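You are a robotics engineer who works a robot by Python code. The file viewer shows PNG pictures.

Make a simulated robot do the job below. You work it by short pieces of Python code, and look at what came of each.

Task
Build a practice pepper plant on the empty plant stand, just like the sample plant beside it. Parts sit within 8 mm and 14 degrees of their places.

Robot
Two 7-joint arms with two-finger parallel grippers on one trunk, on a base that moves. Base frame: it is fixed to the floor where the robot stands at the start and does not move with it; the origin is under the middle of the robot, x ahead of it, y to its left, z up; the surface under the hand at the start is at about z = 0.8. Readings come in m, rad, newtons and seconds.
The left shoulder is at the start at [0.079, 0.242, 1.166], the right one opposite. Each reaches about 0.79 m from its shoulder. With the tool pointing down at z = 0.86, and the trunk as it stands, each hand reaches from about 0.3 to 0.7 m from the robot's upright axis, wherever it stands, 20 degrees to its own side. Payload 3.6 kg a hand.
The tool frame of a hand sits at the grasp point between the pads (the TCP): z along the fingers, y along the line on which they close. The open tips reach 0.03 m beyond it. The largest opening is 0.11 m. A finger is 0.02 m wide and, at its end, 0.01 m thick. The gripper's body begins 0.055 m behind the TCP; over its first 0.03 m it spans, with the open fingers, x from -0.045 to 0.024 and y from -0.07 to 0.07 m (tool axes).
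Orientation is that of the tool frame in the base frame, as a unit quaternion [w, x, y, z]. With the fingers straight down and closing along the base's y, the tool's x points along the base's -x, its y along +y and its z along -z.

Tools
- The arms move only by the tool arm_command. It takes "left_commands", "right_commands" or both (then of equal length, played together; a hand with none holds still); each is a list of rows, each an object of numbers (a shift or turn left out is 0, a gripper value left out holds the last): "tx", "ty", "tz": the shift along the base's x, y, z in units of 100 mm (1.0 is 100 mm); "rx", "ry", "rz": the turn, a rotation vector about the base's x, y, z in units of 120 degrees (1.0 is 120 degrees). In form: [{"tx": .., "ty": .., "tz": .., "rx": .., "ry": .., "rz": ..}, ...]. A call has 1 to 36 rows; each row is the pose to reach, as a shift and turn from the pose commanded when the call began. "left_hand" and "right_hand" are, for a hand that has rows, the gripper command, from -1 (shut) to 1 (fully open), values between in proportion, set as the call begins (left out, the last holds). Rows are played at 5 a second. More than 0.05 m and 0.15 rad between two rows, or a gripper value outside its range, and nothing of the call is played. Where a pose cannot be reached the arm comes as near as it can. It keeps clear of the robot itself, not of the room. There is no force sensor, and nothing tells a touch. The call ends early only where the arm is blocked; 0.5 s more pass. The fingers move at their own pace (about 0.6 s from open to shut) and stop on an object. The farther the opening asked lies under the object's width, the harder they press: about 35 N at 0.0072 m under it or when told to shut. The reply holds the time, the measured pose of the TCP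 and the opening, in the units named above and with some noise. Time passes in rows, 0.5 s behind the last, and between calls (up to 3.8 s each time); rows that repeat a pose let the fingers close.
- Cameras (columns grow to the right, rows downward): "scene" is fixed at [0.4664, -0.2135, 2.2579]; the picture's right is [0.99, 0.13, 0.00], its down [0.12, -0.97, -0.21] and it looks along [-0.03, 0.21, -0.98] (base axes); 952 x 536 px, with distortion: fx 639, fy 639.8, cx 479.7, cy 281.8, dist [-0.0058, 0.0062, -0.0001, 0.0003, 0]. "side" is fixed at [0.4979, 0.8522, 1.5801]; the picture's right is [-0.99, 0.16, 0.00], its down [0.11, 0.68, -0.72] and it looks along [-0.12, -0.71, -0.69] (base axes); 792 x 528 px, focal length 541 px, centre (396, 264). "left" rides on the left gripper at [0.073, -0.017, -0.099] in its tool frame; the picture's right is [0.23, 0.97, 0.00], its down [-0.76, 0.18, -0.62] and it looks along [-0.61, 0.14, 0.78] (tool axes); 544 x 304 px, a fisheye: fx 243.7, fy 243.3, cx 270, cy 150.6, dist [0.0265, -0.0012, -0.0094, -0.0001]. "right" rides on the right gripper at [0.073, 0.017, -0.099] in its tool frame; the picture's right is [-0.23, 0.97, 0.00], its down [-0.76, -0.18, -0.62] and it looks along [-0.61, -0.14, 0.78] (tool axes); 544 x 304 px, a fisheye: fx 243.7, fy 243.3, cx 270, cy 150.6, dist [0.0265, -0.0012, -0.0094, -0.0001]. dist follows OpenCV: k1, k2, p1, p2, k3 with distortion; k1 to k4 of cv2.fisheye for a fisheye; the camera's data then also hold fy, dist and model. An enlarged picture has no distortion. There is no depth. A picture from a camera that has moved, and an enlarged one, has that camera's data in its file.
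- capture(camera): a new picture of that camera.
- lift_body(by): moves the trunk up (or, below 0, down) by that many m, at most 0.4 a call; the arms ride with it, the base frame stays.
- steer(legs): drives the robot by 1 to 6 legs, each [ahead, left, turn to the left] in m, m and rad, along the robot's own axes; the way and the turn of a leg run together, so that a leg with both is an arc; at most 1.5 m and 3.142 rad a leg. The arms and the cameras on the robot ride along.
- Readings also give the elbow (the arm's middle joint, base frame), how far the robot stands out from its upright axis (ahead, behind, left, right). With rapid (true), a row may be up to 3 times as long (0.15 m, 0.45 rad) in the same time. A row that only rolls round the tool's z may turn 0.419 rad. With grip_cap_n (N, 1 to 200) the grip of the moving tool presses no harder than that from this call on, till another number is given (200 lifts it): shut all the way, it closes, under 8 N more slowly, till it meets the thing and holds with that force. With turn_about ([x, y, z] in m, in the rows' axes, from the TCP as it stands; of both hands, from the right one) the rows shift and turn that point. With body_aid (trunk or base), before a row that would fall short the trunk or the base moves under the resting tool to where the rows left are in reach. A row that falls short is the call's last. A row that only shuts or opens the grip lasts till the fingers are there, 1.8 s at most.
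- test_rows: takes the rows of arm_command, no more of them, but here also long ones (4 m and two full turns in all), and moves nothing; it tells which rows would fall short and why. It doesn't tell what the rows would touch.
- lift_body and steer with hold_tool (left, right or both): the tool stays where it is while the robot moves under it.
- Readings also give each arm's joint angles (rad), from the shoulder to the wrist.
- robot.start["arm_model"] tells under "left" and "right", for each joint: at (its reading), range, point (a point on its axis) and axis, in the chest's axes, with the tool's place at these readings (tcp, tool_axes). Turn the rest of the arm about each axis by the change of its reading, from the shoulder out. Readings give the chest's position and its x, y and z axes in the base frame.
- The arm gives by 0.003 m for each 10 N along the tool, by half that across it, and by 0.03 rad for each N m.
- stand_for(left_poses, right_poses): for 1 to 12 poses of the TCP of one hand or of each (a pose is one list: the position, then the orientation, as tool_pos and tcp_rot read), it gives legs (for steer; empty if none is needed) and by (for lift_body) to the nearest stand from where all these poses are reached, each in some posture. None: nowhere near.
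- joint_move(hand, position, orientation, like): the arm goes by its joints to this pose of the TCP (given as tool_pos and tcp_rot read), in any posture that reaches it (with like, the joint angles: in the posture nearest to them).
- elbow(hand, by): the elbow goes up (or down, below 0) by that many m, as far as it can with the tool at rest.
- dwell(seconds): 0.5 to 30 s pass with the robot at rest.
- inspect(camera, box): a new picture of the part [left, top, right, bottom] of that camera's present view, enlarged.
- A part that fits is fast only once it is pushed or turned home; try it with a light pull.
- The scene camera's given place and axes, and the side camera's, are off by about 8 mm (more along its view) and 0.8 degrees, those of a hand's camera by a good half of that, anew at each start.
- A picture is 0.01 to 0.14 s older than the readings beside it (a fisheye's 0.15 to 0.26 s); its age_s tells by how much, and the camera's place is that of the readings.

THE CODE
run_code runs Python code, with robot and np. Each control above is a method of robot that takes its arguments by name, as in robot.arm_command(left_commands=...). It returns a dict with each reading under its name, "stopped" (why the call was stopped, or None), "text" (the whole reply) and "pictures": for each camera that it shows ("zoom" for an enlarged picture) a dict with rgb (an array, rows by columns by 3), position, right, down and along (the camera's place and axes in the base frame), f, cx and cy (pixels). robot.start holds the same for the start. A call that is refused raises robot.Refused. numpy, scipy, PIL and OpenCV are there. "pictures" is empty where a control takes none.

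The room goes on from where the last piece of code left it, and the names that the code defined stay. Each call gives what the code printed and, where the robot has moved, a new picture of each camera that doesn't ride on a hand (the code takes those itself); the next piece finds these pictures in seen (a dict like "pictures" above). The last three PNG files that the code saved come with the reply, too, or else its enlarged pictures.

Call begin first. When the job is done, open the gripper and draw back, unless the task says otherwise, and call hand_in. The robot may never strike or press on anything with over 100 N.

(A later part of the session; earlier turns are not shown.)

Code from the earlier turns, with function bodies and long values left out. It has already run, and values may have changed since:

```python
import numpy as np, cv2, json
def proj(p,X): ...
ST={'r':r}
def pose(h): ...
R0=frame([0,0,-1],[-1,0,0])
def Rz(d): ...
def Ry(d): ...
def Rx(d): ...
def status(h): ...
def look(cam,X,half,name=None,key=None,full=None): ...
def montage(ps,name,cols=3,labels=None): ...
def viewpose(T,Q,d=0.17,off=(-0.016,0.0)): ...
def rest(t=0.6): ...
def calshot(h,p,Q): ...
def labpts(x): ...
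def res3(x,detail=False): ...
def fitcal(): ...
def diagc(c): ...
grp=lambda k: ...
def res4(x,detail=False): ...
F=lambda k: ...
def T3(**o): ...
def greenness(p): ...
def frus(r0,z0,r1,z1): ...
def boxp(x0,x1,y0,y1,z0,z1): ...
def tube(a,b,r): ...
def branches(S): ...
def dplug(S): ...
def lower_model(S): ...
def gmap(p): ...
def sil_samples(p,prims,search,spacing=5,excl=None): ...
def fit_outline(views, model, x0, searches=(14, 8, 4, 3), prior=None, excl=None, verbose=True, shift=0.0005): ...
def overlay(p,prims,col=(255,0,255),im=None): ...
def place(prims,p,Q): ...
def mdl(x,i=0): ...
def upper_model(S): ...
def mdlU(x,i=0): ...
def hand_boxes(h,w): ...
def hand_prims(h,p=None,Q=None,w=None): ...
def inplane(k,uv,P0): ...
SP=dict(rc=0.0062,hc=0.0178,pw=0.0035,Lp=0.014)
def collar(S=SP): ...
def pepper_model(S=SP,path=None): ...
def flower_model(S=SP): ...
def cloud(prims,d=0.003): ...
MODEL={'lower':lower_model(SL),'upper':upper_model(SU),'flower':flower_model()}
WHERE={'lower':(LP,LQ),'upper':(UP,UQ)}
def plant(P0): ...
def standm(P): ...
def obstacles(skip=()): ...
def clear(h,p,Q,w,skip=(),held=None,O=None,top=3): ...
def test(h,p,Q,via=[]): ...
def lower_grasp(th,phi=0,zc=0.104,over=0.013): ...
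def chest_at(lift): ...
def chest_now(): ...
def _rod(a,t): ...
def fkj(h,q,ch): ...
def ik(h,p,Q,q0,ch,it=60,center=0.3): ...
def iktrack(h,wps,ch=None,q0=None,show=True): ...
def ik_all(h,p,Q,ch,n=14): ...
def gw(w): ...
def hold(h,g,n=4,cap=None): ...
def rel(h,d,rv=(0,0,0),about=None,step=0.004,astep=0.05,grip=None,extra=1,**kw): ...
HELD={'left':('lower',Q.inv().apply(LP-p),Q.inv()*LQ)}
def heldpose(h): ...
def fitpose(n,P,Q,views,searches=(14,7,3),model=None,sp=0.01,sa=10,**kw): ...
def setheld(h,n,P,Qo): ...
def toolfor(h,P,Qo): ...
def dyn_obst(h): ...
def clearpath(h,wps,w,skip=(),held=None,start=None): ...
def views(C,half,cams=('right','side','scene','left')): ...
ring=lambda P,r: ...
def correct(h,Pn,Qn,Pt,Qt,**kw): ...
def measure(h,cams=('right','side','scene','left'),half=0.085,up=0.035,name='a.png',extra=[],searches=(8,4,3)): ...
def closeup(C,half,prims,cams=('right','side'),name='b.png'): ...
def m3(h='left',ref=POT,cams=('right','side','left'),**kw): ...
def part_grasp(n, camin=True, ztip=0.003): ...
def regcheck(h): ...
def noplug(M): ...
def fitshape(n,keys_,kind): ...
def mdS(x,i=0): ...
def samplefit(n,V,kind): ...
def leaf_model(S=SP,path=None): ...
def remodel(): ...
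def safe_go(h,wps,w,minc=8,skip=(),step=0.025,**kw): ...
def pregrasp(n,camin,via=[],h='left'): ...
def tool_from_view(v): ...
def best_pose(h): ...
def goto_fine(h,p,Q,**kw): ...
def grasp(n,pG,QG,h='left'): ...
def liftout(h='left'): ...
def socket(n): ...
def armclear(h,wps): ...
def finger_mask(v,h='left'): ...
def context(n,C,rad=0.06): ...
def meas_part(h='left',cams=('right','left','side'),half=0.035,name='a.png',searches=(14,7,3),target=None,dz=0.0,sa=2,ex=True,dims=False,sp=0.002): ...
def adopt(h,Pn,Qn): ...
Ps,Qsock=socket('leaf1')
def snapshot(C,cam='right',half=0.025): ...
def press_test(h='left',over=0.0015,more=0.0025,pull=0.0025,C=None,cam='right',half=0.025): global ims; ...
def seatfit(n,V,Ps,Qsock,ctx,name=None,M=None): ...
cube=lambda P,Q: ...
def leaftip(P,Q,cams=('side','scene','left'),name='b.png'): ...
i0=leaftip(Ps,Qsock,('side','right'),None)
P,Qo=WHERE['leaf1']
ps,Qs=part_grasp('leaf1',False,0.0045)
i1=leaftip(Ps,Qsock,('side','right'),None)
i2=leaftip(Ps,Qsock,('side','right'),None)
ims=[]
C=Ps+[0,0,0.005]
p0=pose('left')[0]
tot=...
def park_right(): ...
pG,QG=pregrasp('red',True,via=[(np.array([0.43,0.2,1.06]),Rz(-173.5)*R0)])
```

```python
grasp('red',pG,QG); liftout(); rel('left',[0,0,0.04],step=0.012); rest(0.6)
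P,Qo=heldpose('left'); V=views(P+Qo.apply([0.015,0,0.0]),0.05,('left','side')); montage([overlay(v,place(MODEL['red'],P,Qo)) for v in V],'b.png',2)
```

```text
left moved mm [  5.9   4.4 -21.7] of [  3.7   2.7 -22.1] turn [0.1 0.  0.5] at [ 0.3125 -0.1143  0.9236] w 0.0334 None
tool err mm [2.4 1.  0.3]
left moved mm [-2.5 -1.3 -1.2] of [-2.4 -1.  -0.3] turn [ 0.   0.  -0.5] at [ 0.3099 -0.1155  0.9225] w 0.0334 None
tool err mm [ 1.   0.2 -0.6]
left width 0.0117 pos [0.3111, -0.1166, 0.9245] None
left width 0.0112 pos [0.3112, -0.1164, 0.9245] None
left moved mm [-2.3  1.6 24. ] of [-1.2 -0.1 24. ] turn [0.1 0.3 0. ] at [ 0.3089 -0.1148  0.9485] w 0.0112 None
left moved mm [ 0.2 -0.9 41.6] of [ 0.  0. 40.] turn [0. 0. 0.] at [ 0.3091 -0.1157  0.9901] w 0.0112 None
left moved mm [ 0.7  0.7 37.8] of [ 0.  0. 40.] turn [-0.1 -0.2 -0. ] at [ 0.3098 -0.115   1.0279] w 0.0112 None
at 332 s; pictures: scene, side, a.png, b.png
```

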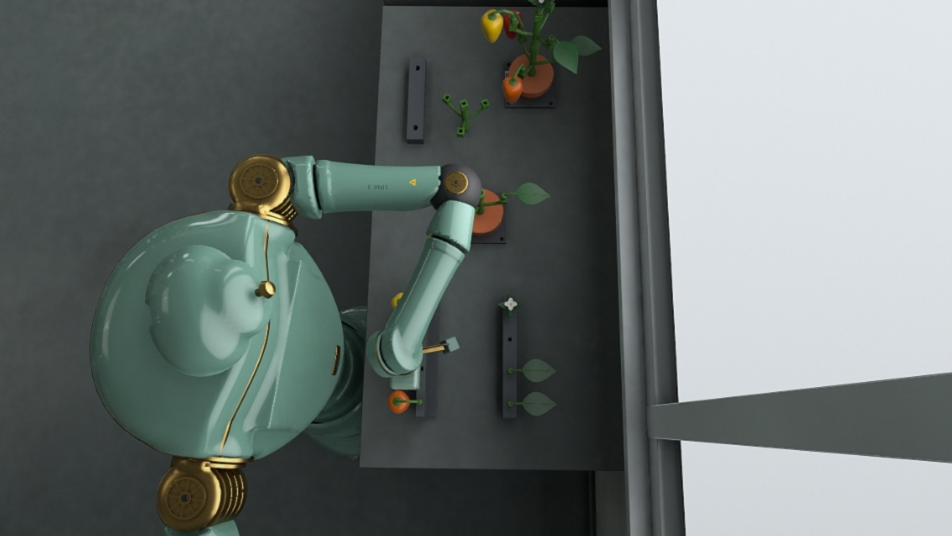

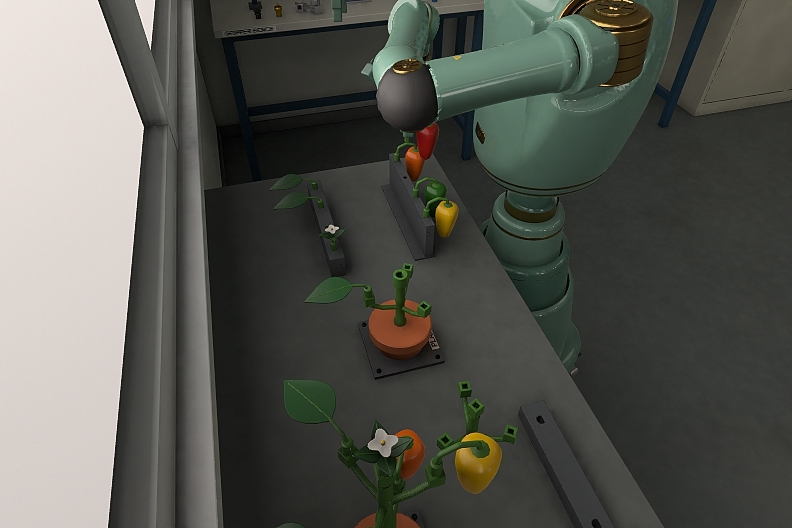

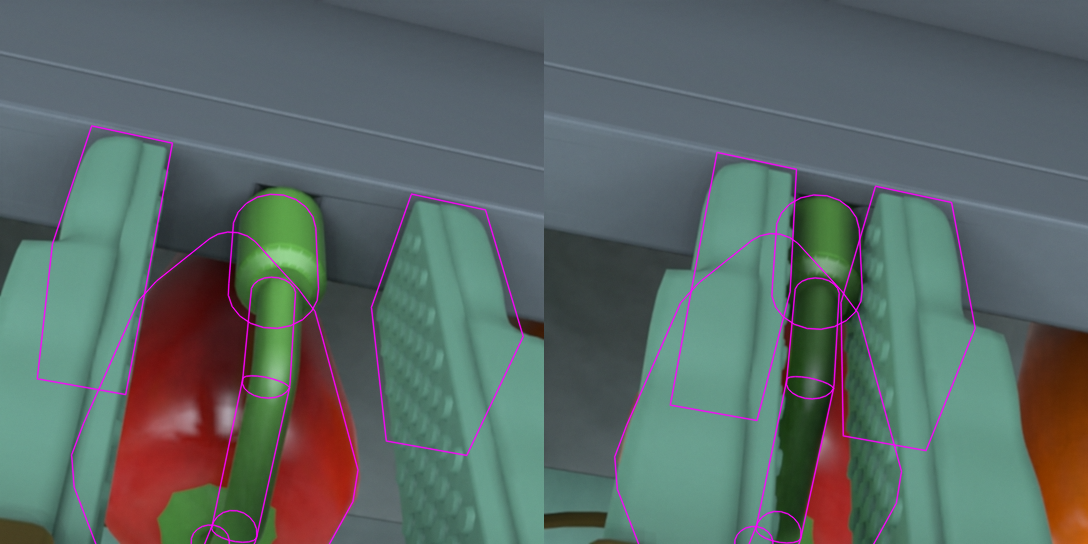

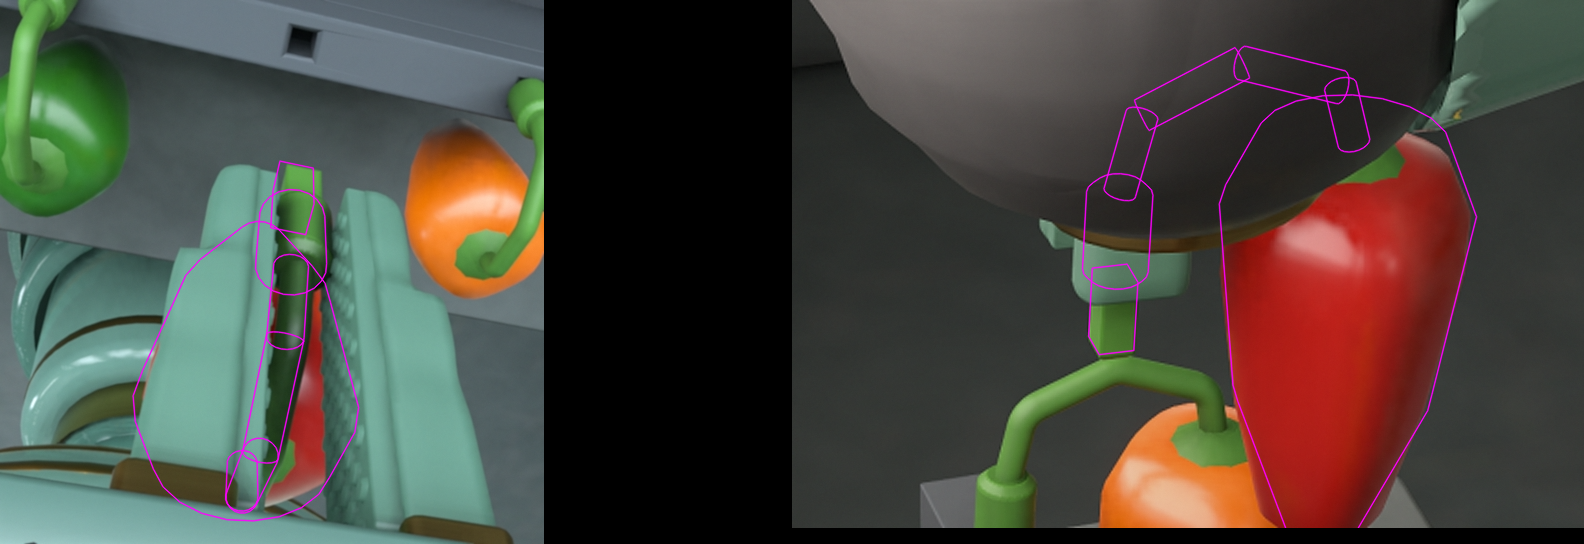

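```python
def carry(zc=1.10,h='left',via=[],gap=0.03):
    n=HELD[h][0]; Ps,Qsock=socket(n); p2,Q2=toolfor(h,Ps+[0,0,gap],Qsock); p,Q=pose(h)
    safe_go(h,[(np.r_[p[0]+0.01,p[1],(p[2]+zc)/2+0.02],Q)]+via+[(np.r_[p2[:2],zc],Q2),(p2,Q2)],0.012); status(h); return Ps,Qsock
def observer(T,yaw=0,tilt=72,d=0.19,off=0.02):
    Qv=Rz(yaw)*Rx(tilt)*R0; pv=viewpose(T,Qv,d,(off,0))
    wv=[(np.array([0.42,-0.25,1.13]),Rx(40)*R0),(pv-Qv.apply([0,0,0.07])+[0,0,0.03],Qv),(pv,Qv)]
    print(pv,armclear('right',wv)); safe_go('right',wv,0.11,minc=20,step=0.035,quiet=True); rest(0.9); status('right')
Ps,Qsock=carry(via=[(np.array([0.34,0.05,1.10]),Rz(-200)*R0)])
observer(Ps+[0,0,0.01],yaw=-8,d=0.21)
Pn,Qn=meas_part(half=0.045)
```

```text
clear [(56.1, 'green', 'HELD'), (62.8, 'green', 'HELD'), (59.8, 'lower', 'HELD'), (15.7, 'lower', 'HELD')] every row is in reach
left at [0.3578 0.2997 1.006 ] err mm [-1.4012 -1.578   1.3387] deg [-0.1183  0.0656  0.0852] w 0.0112 stopped None
left pos [0.3578 0.2997 1.006 ] z [-0.0027 -0.0054 -1.    ] x [ 0.5914 -0.8064  0.0027] w 0.0112 q [ 1.714  1.506 -1.824  2.051 -2.159  1.665 -0.89 ] elb [0.1008, 0.4244, 1.249] stopped None
[0.3505 0.1014 1.0167] [(348, 0.49, [0.26, -0.61, 1.23]), (116, 0.27, [0.28, -0.42, 1.05]), (62, 0.29, [0.27, -0.36, 1.03])]
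clear [(193.2, 'orange', 'tip-'), (82.7, 'yellow', 'fin-'), (49.6, 'yellow', 'rail')] every row is in reach
right pos [0.3517 0.1027 1.0158] z [ 0.1251  0.9431 -0.3079] x [-0.9913  0.1313 -0.0007] w 0.1099 q [ 0.915  0.07  -1.398  1.71  -2.592  0.569 -1.571] elb [0.2863, -0.3618, 1.0461] stopped None
fit: [(253, 0.48), (131, 0.35), (297, 0.73)] shifts mm []
  seat off (socket axes) mm [-0.39  2.32 29.94] tip [-0.6   2.36 15.64] deg [ 0.18  0.82 -0.87] | vs hand [ 0.1 -0.  -0.6] shifts [ 0.9 -0.6 -0.   0.3 -0.4  0.5 -0.1 -0.4 -0.3]
at 343 s; pictures: scene, side, a.png
```

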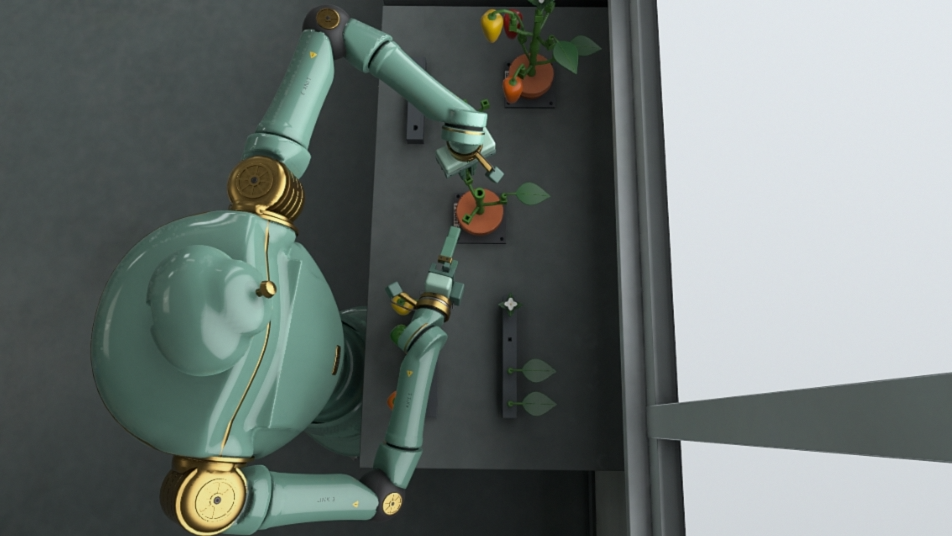

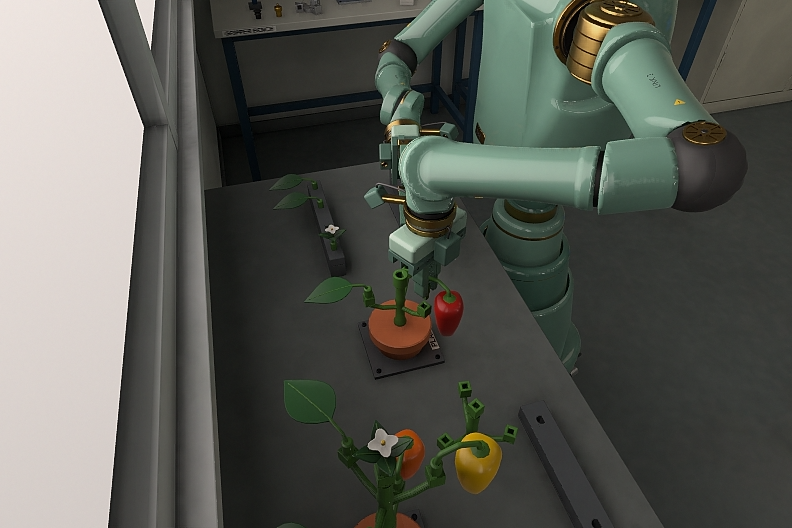

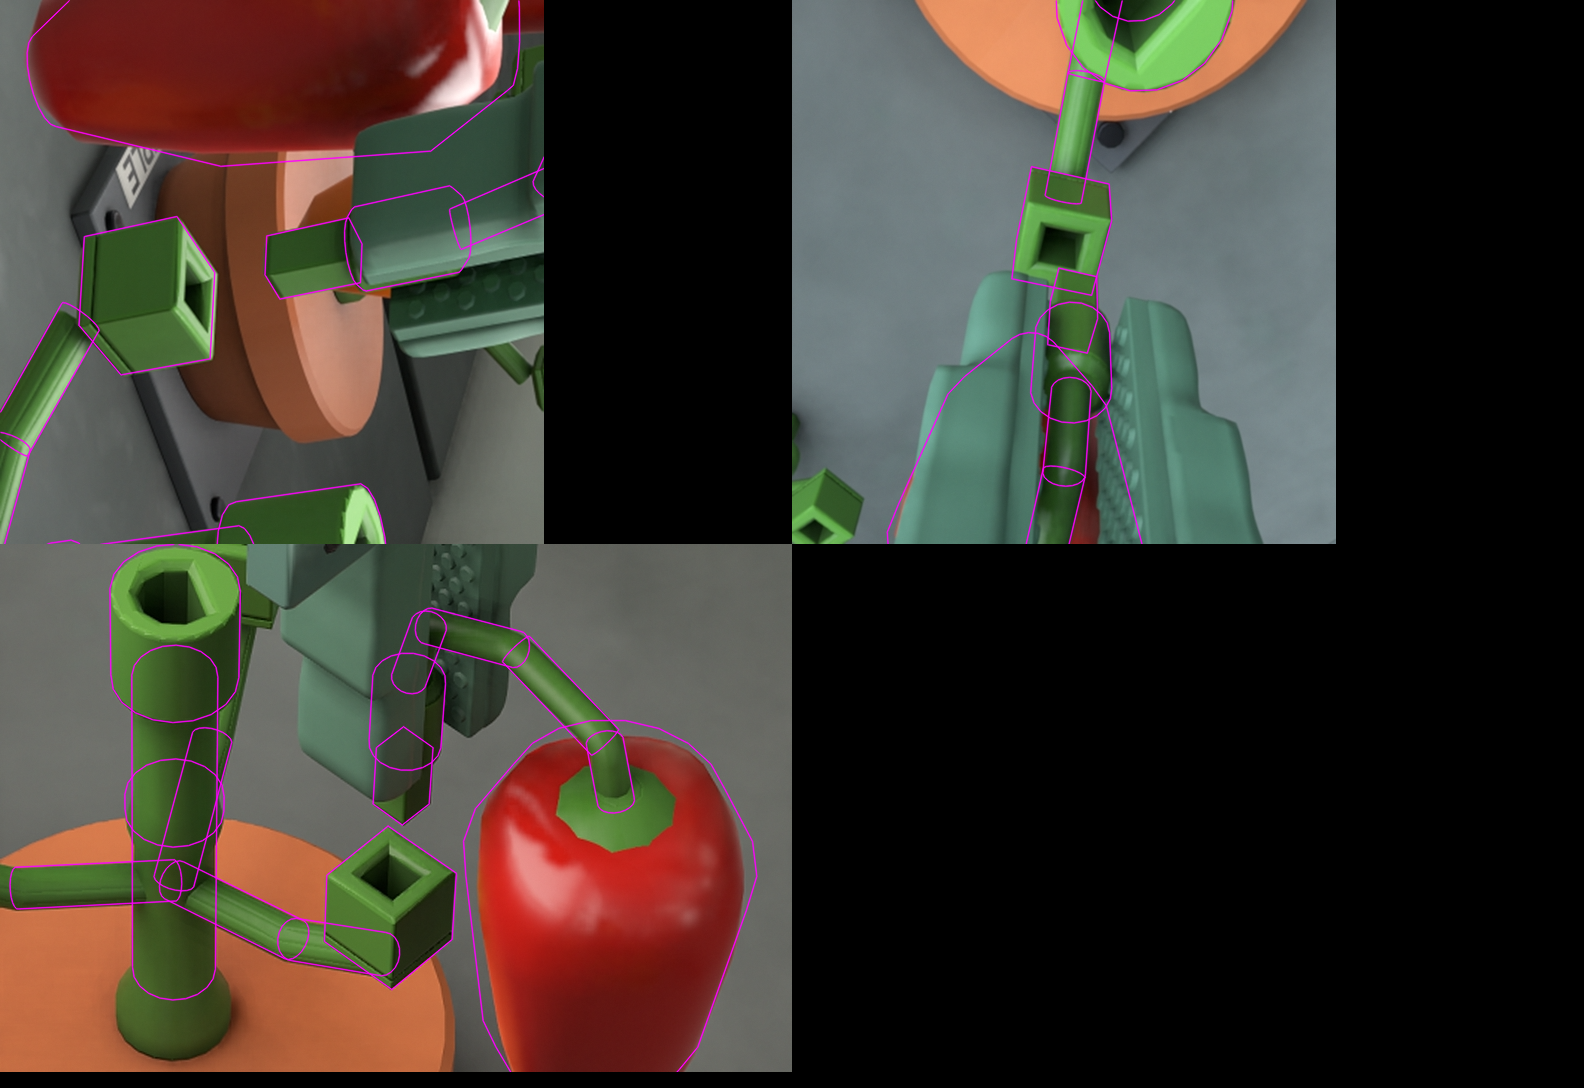

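```python
def align(Pn,Qn,h='left',Lp=None,cams=('right','left','side'),half=0.03,**kw):
    Lp=Lp or SP['Lp']; n=HELD[h][0]; Ps,Qsock=socket(n); adopt(h,Pn,Qn)
    correct(h,Pn,Qn,Ps+[0,0,Lp+0.003],Qsock); rest(0.7)
    for it in range(4):
        Pn,Qn=meas_part(h,cams,half=half,searches=(10,5,3),**kw); e=Ps-(Pn+Qn.apply([0,0,-Lp]))
        if np.hypot(*e[:2])<0.0007: break
        rel(h,[e[0],e[1],0]); rest(0.6)
    return Pn,Qn,e
Pn,Qn,e=align(Pn,Qn); assert np.hypot(*e[:2])<0.0007
rel('left',[e[0],e[1],0]); rel('left',[0,0,e[2]-0.007],step=0.0015); rest(0.6)
Pn,Qn=meas_part(half=0.03,searches=(6,3),name='b.png')
```

```text
in hand mm [-0.9 -0.  33.5]
left moved mm [  3.    2.5 -12.6] of [  1.8   1.2 -12.7] turn [0.6 0.2 0.9] at [0.3608 0.3025 0.9933] w 0.0112 None
fit: [(175, 0.33), (123, 0.3), (248, 0.58)] shifts mm []
  seat off (socket axes) mm [ 1.09 -1.6  17.26] tip [ 1.22 -1.65  2.96] deg [-0.21 -0.51  0.06] | vs hand [-0.3  0.7 -0.2] shifts [ 0.8 -0.9  0.1  0.4 -0.6  0.3 -0.2 -0.4 -0.3]
left moved mm [-2.  -1.8 -1.5] of [-0.6 -2.   0. ] turn [ 0.  -0.   0.1] at [0.3588 0.3007 0.9922] w 0.0112 None
fit: [(175, 0.33), (130, 0.3), (259, 0.61)] shifts mm []
  seat off (socket axes) mm [-0.31 -0.08 16.54] tip [-0.2  -0.11  2.24] deg [-0.12 -0.43  0.19] | vs hand [ 0.4  1.  -0.7] shifts [ 0.9 -1.   0.  -0.2 -1.2  0.8 -0.2 -0.3 -0.4]
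left moved mm [0. 0. 0.] of [-0.2  0.1  0. ] turn [0. 0. 0.] at [0.3588 0.3007 0.9921] w 0.0112 None
left moved mm [ 0.6  0.5 -7.5] of [ 0.   0.  -9.2] turn [0.1 0.1 0. ] at [0.3594 0.3012 0.9846] w 0.0112 None
fit: [(160, 0.37), (119, 0.39), (163, 0.53)] shifts mm []
  seat off (socket axes) mm [-0.47 -0.1   7.48] tip [-0.45 -0.12 -6.82] deg [-0.06 -0.06  0.38] | vs hand [ 0.7  0.2 -0.5] shifts [ 0.8 -0.9  0.1 -0.7 -0.9  0.3 -0.1 -0.1 -0.2]
at 349 s; pictures: scene, side, a.png, b.png
```

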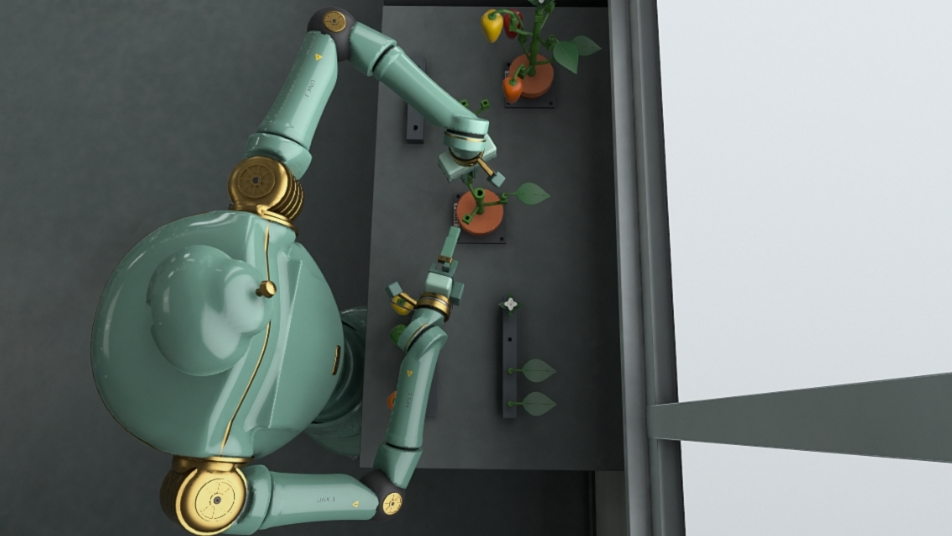

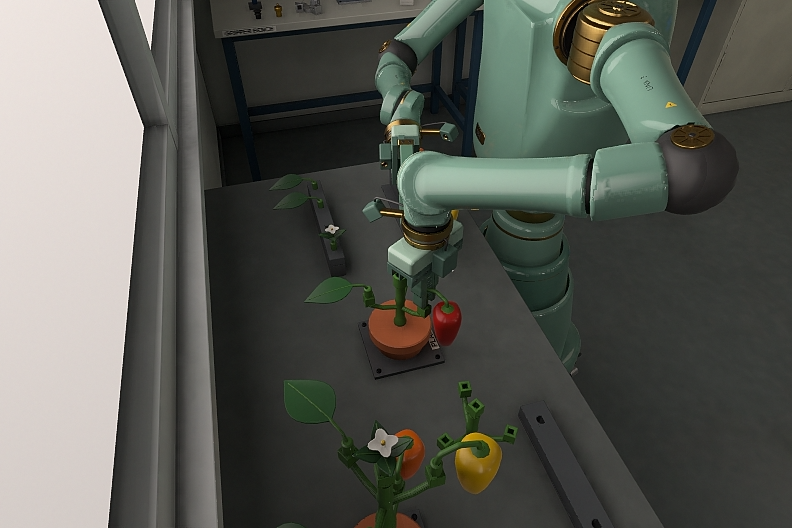

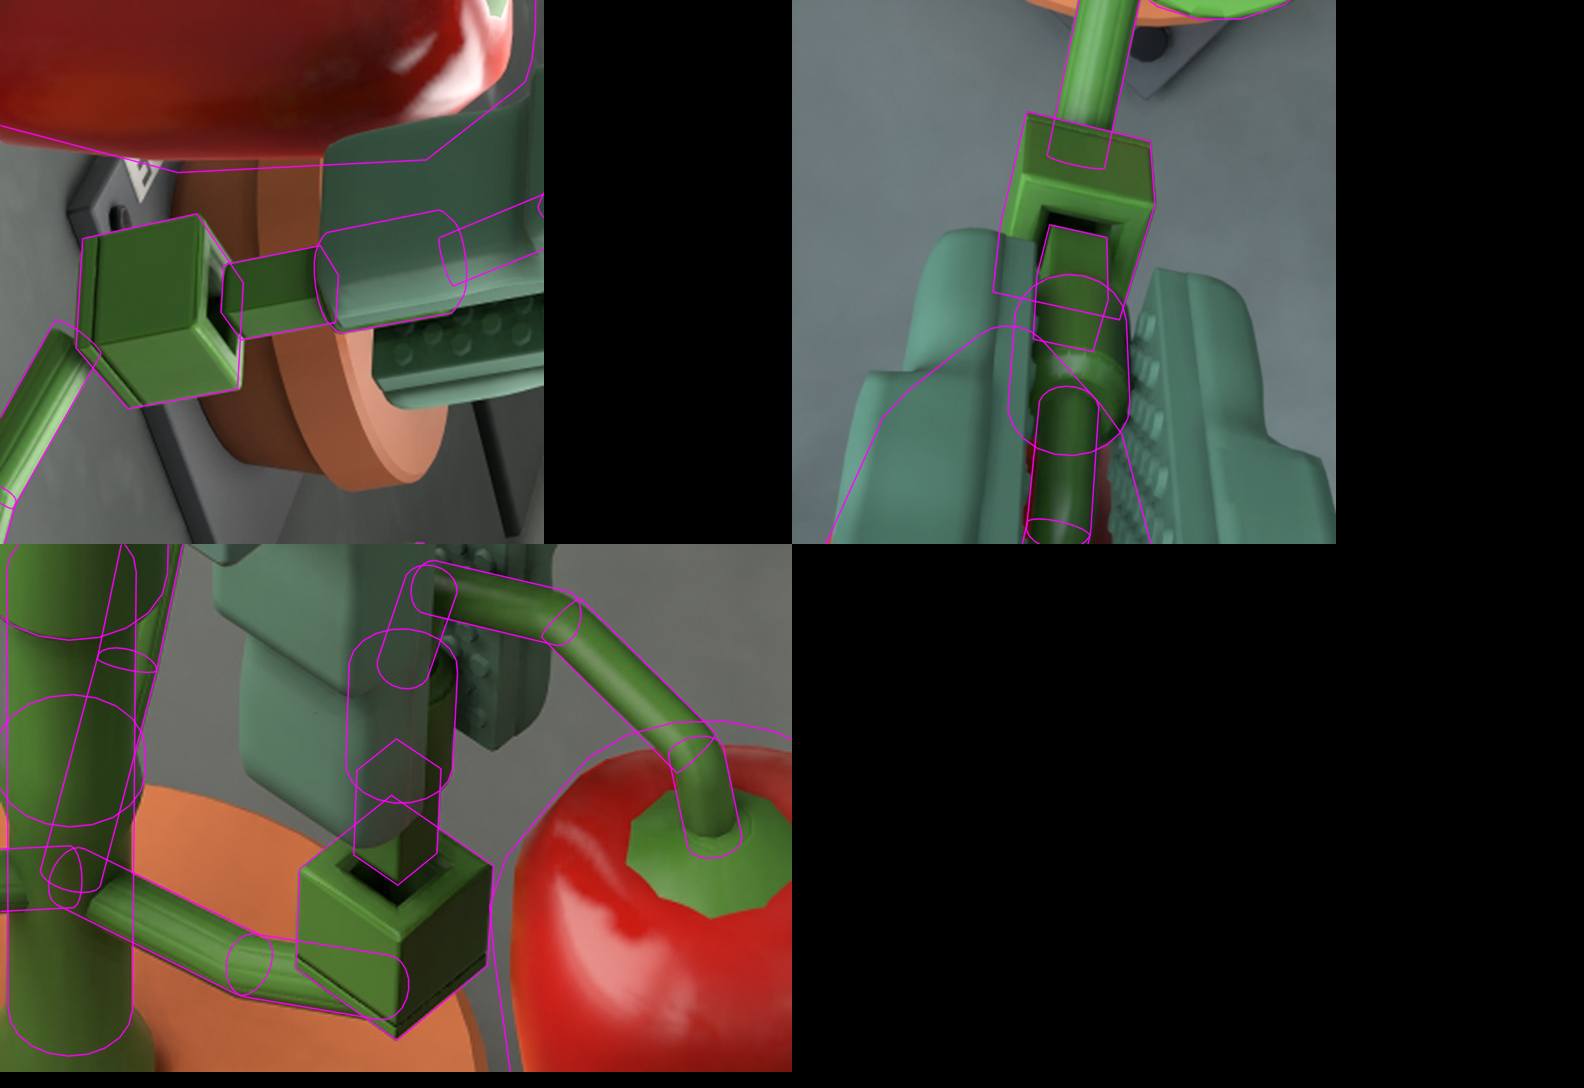

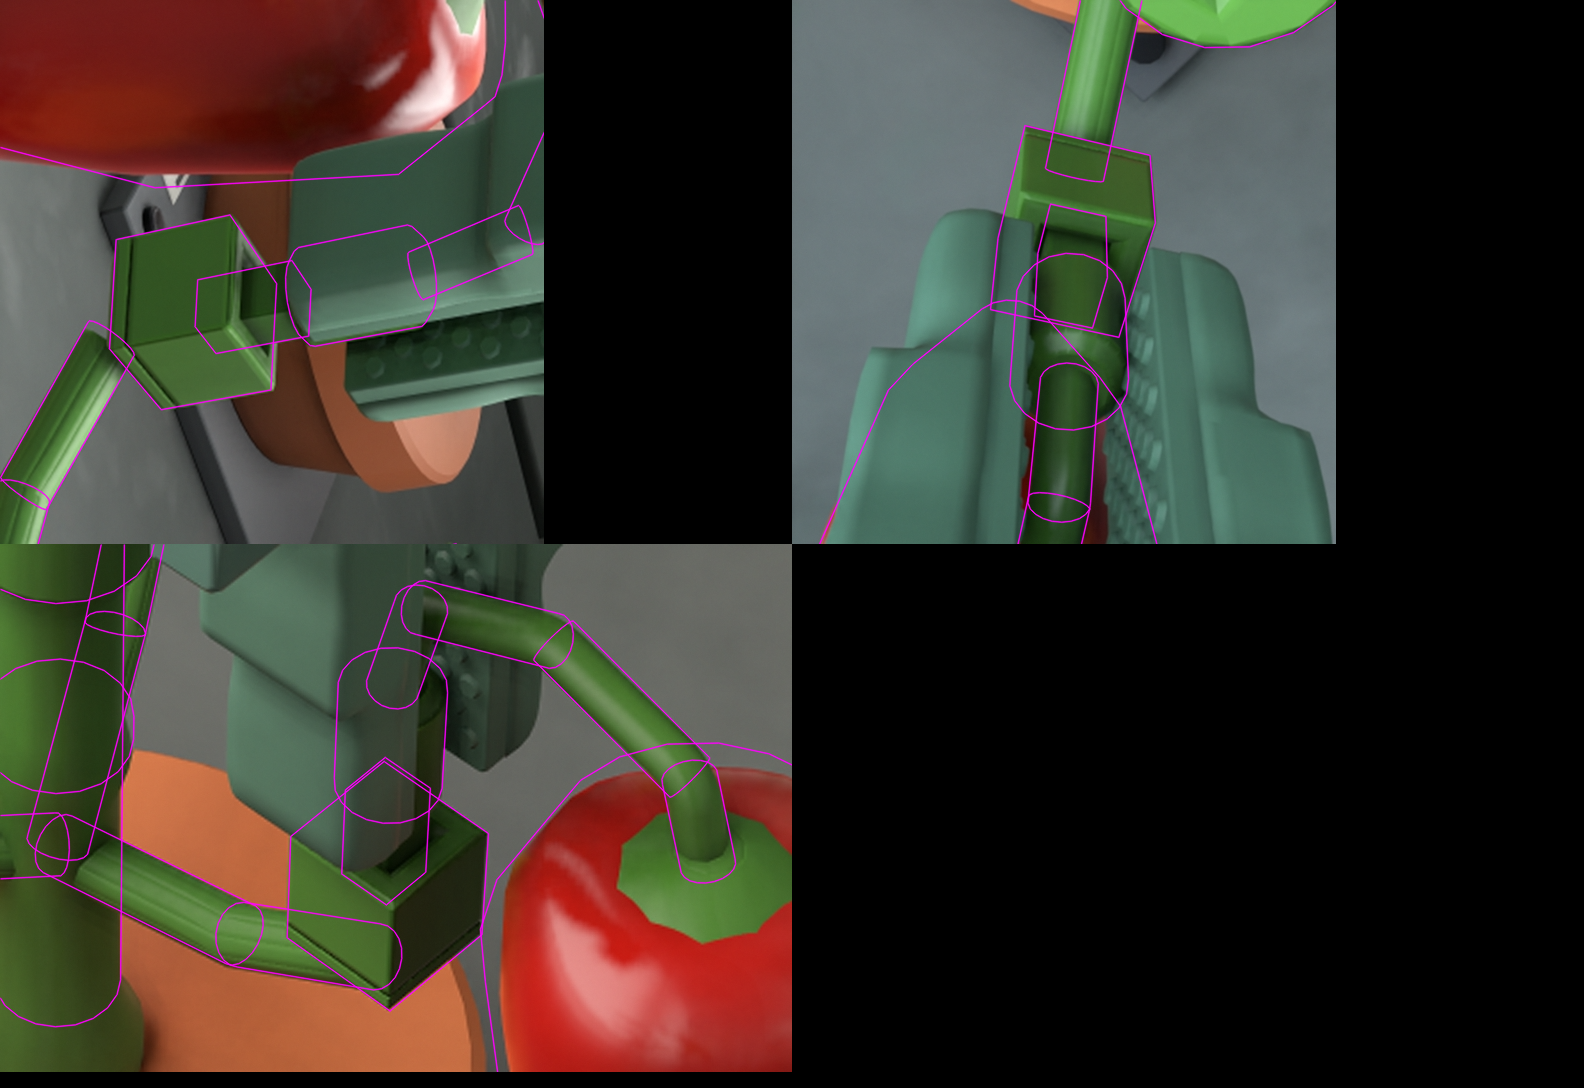

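```python
def seat(Pn,h='left',press=0.0055,pull=0.0018,cams=('right','left','side'),half=0.03,openw=0.034,**kw):
    n=HELD[h][0]; Ps,Qsock=socket(n); rem=Pn[2]-Ps[2]
    rel(h,[0,0,-rem],step=0.0015); rel(h,[0,0,-press],step=0.001,extra=2); rest(0.5); print('pressed'); Pa,Qa=meas_part(h,cams,half=half,searches=(6,3),name=None,**kw); A=ST['V'][0]
    rel(h,[0,0,press+pull],step=0.001); rest(0.5); print('pulled'); Pb,Qb=meas_part(h,cams,half=half,searches=(6,3),name=None,**kw); B=ST['V'][0]
    print('rise mm',round((Pb[2]-Pa[2])*1000,2))
    rel(h,[0,0,-pull-0.004],step=0.001,extra=2); rel(h,[0,0,0.0035],step=0.001); montage([A,B],'b.png',2,labels=['pressed','pulled']); return Pa,Qa
def release(h='left',up=0.06,openw=0.034,droop=2.8):
    n=HELD[h][0]; Ps,Qsock=socket(n); hold(h,gw(openw),4); HELD[h]=None; WHERE[n]=(Ps,Qsock*Ry(droop)); rel(h,[0,0,up],step=0.006); rest(0.7)
    V=views(Ps+Qsock.apply([0.012,0,0.008]),0.04,('right','side','left')); seatfit(n,V,Ps,Qsock,context(n,Ps),'a.png')
Pa,Qa=seat(Pn)
if abs(Pa[2]-Ps[2])<0.0015: release()
```

```text
left moved mm [-0.2 -0.5 -7.4] of [ 0.   0.  -7.5] turn [ 0.  -0.   0.1] at [0.3591 0.3007 0.9772] w 0.0112 None
left moved mm [ 1.3 -0.5  0. ] of [ 0.   0.  -5.5] turn [ 0.3 -0.3 -0. ] at [0.3604 0.3002 0.9772] w 0.0112 None
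pressed
fit: [(183, 0.4), (100, 0.23), (198, 0.69)] shifts mm []
  seat off (socket axes) mm [-0.48 -1.12  1.5 ] tip [ -0.4   -1.22 -12.8 ] deg [-0.38 -0.32  1.08] | vs hand [0.4 1.1 0.7] shifts [ 0.4  0.  -1.2  0.5 -0.6 -0.  -0.2  0.  -0.4]
left moved mm [-0.4  1.5 -0.1] of [0.  0.  7.3] turn [-0.1  0.1 -0.1] at [0.36   0.3016 0.9771] w 0.0112 None
pulled
fit: [(164, 0.44), (13, 0.34), (189, 0.74)] shifts mm []
  seat off (socket axes) mm [ 0.69 -0.    1.95] tip [  0.91  -0.06 -12.35] deg [-0.24 -0.9   0.06] | vs hand [ 0.2  0.7 -0.3] shifts [-0.1 -0.4 -0.3 -1.  -0.1  0.3  0.2 -0.5 -0. ]
rise mm 0.45
left moved mm [-1.2 -0.1 -2.6] of [ 0.   0.  -5.8] turn [-0.1  0.1  0.1] at [0.3588 0.3015 0.9746] w 0.0112 None
left moved mm [ 0.1 -0.2  0.1] of [0.  0.  3.5] turn [0.1 0.1 0. ] at [0.3589 0.3013 0.9747] w 0.0112 None
left width 0.0342 pos [0.3599, 0.3002, 0.9753] None
left moved mm [-1.8  1.1 59.8] of [ 0.  0. 60.] turn [0. 0. 0.] at [0.3581 0.3013 1.0351] w 0.0342 None
fit: [(224, 0.58), (281, 0.44), (112, 0.23)] shifts mm []
red seat off mm [ 0.71 -0.25  0.54] deg [-1.15  1.8  -1.07] shifts [-0.4 -0.8 -0.1 -0.1 -0.2 -0.5 -0.5 -0.8  0.8]
at 362 s; pictures: scene, side, b.png, a.png
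```

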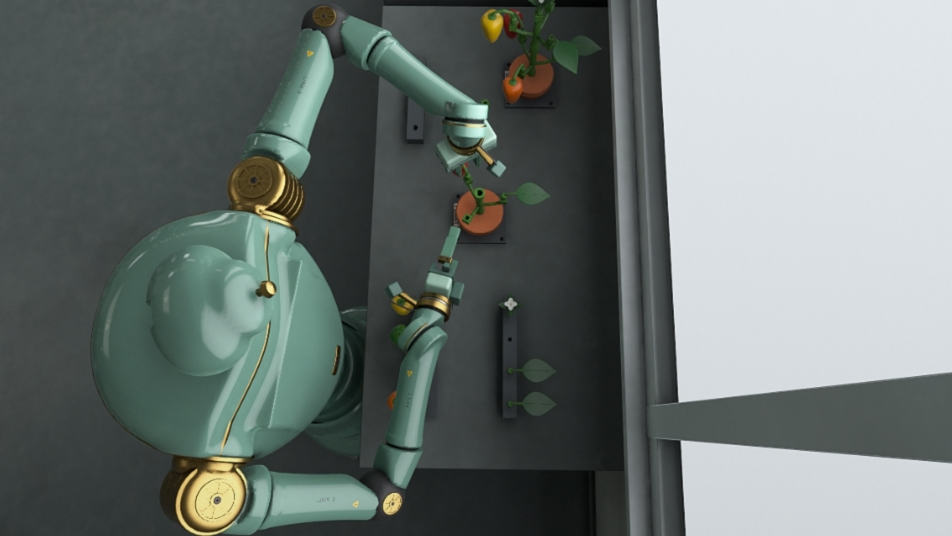

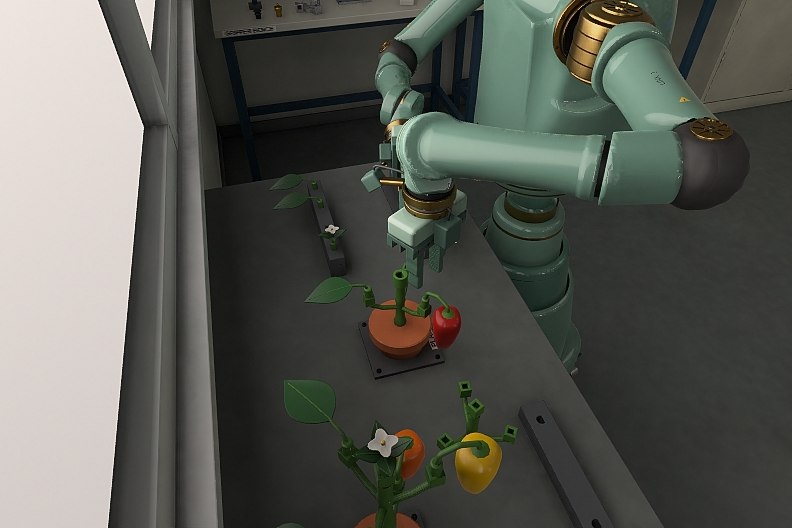

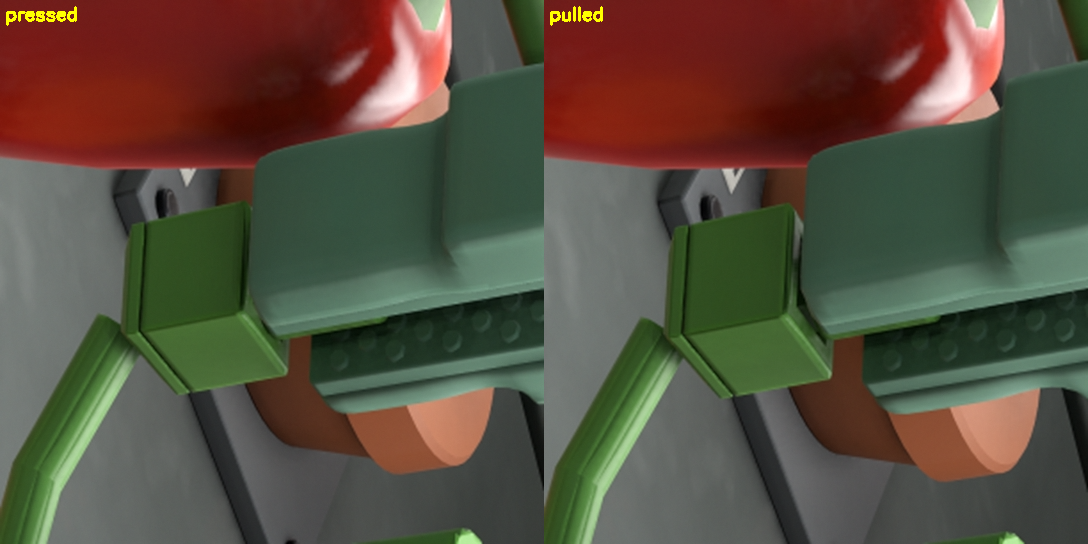

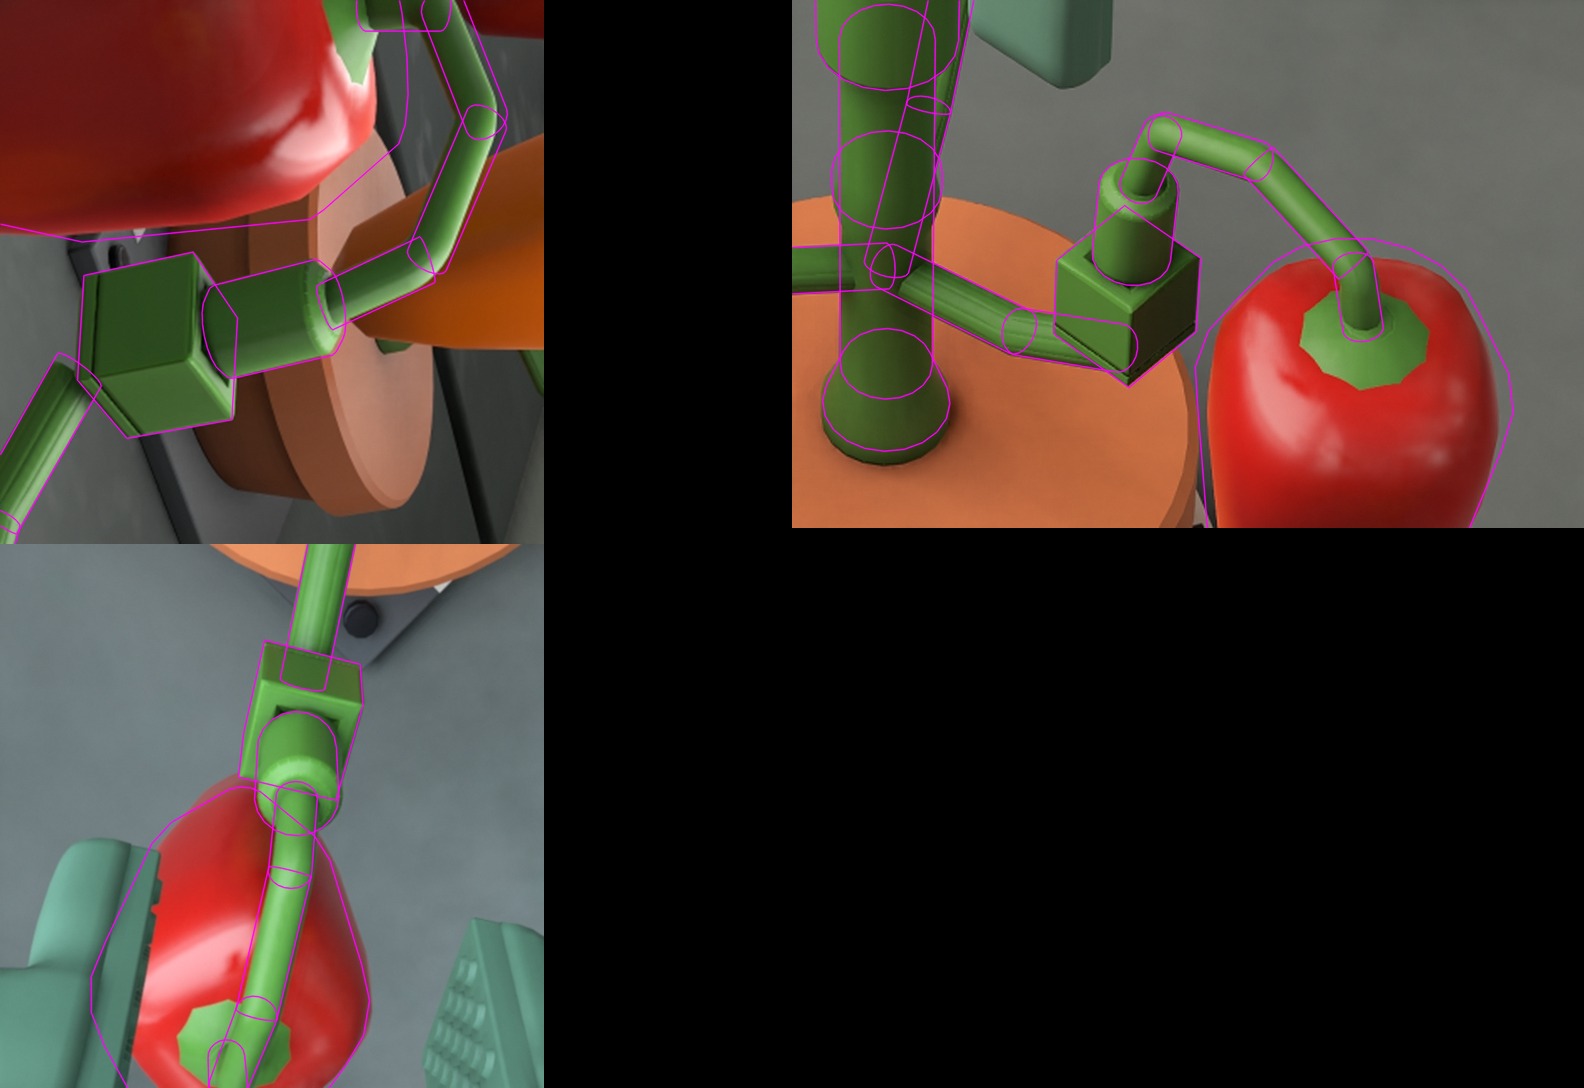

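```python
park_right()
pG,QG=pregrasp('orange',True,via=[(np.array([0.355,0.28,1.08]),Rz(-220)*R0),(np.array([0.35,0.05,1.08]),Rz(-180)*R0)])
```

```text
clear [(53.9, 'yellow', 'rail'), (87.3, 'yellow', 'tip-'), (200.0, 'orange', 'tip-')] every row is in reach
right at [ 0.3973 -0.5007  1.132 ] err mm [-2.7 -0.7  2. ] deg [0.143  0.0476 0.0967] w 0.1099 stopped None
clear [(35.5, 'red', 'tip-'), (72.6, 'red', 'tip-'), (60.7, 'orange', 'tip+'), (13.9, 'orange', 'tip-')] every row is in reach
left at [ 0.3173 -0.1845  0.9461] err mm [0.2699 1.092  0.4663] deg [ 0.0864 -0.2945  0.039 ] w 0.0342 stopped None
left pos [ 0.3174 -0.1849  0.9465] z [ 0.0538  0.005  -0.9985] x [0.9923 0.1117 0.054 ] w 0.0342 q [ 1.4    0.038 -1.716  1.841 -2.499  1.838  1.372] elb [0.3528, 0.0985, 1.1653] stopped None
at 373 s; pictures: scene, side, a.png
```

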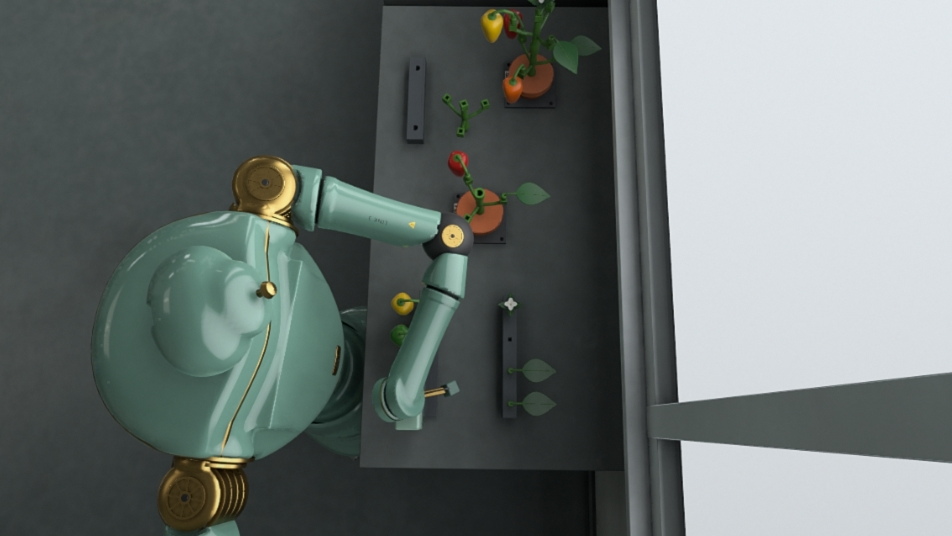

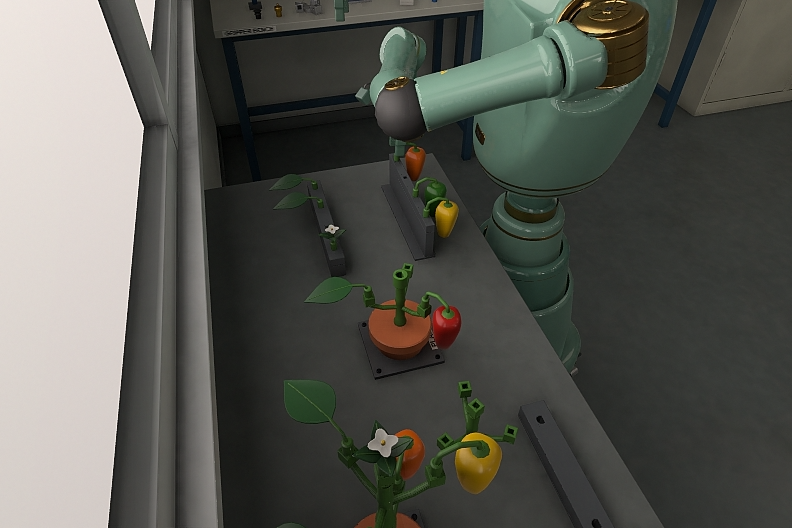

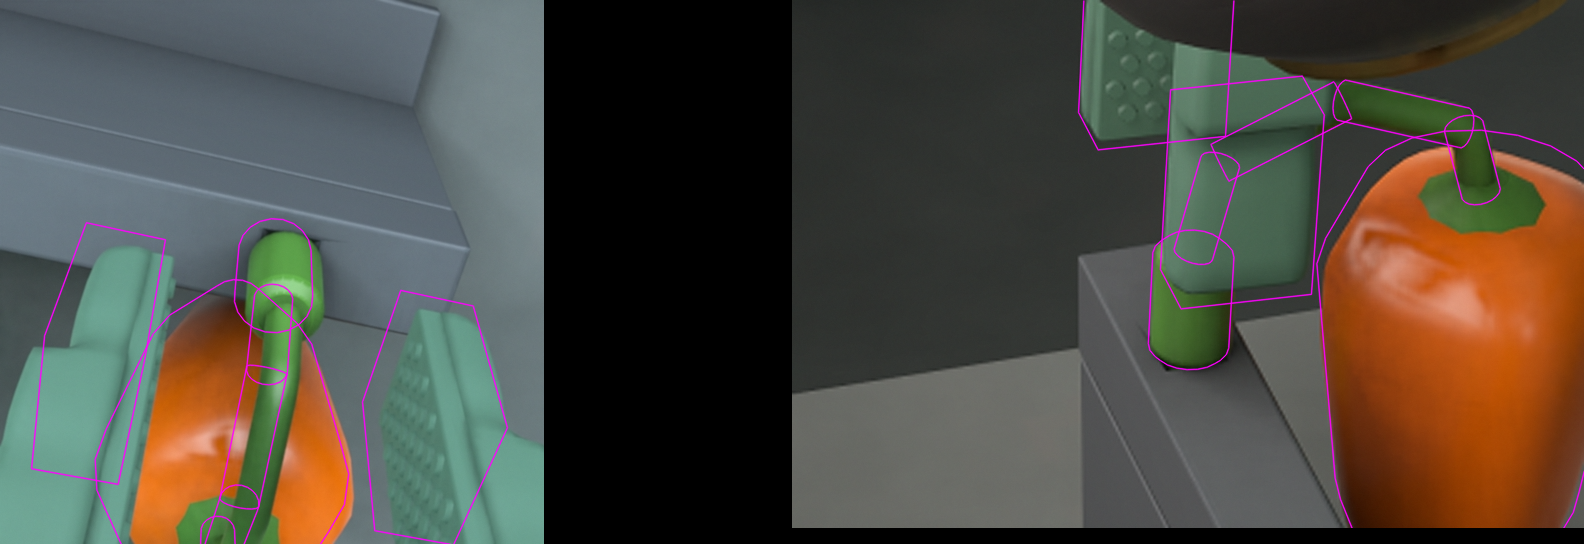

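```python
grasp('orange',pG,QG); assert 0.010<ST['r']['left_gripper_width']<0.0125
liftout(); rel('left',[0,0,0.04],step=0.012)
Ps,Qsock=carry(zc=1.08,via=[(np.array([0.35,0.03,1.09]),Rz(-150)*R0)])
observer(Ps+[0,0,0.01],yaw=22,d=0.2,off=0.01)
Pn,Qn=meas_part(half=0.045,name='b.png')
```

```text
left moved mm [  2.4   0.2 -24.9] of [  1.2   1.  -23.4] turn [0.1 0.5 0.2] at [ 0.3198 -0.1847  0.9216] w 0.0342 None
tool err mm [ 1.2  0.1 -0.5]
left moved mm [-1.2  0.7  1.7] of [-1.2 -0.1  0.5] turn [-0.  -0.   0.1] at [ 0.3186 -0.1839  0.9236] w 0.0342 None
tool err mm [ 0.7  0.1 -1.2]
left width 0.0117 pos [0.3181, -0.1841, 0.9238] None
left width 0.0108 pos [0.3182, -0.1842, 0.9234] None
left moved mm [ 0.6 -1.5 24.8] of [-1.2 -0.1 24. ] turn [0.1 0.  0.1] at [ 0.3188 -0.1857  0.9481] w 0.0108 None
left moved mm [-2.3 -0.4 39.6] of [ 0.  0. 40.] turn [0.6 0.  0. ] at [ 0.3165 -0.1861  0.9877] w 0.0108 None
left moved mm [ 3.2  0.1 39.6] of [ 0.  0. 40.] turn [-0.1 -0.  -0. ] at [ 0.3197 -0.186   1.0273] w 0.0108 None
clear [(59.1, 'prack', 'HELD'), (61.3, 'green', 'HELD'), (55.1, 'lower', 'HELD'), (15.7, 'lower', 'HELD')] every row is in reach
left at [0.3654 0.2137 1.0038] err mm [-3.4905  0.366  -0.4874] deg [ 0.221  -0.2039 -0.1416] w 0.0108 stopped None
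left pos [0.3654 0.2137 1.0038] z [-0.0006 -0.0028 -1.    ] x [ 0.4014  0.9159 -0.0028] w 0.0108 q [ 1.349  1.321 -1.428  2.173 -2.283  1.785  1.454] elb [0.155, 0.4098, 1.224] stopped None
[0.4491 0.04   1.0138] [(366, 0.48, [0.26, -0.61, 1.23]), (181, 0.0, [0.33, -0.38, 1.1]), (131, 0.0, [0.31, -0.33, 1.08])]
clear [(202.5, 'prack', 'tip-'), (100.4, 'flower', 'tip-'), (42.8, 'flower', 'tip-')] right hand would fall short: row 11, 12, 13, 14 (row 11: joint 7 at its end (1 is at the shoulder); short by 0.011 m and 0.035 rad; another posture of the arm reaches the last pose; with body_aid the robot looks for a place from which the rows are in reach)
Traceback (most recent call last):
  File "code73", line 5, in <module>
    observer(Ps+[0,0,0.01],yaw=22,d=0.2,off=0.01)
    ~~~~~~~~^^^^^^^^^^^^^^^^^^^^^^^^^^^^^^^^^^^^^
  File "code69", line 8, in observer
    print(pv,armclear('right',wv)); safe_go('right',wv,0.11,minc=20,step=0.035,quiet=True); rest(0.9); status('right')
                                    ~~~~~~~^^^^^^^^^^^^^^^^^^^^^^^^^^^^^^^^^^^^^^^^^^^^^^^
  File "code54", line 17, in safe_go
    assert min(x[0] for x in c)>=minc and 'every row' in t
           ^^^^^^^^^^^^^^^^^^^^^^^^^^^^^^^^^^^^^^^^^^^^^^^
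AssertionError
at 390 s; pictures: scene, side, a.png
```

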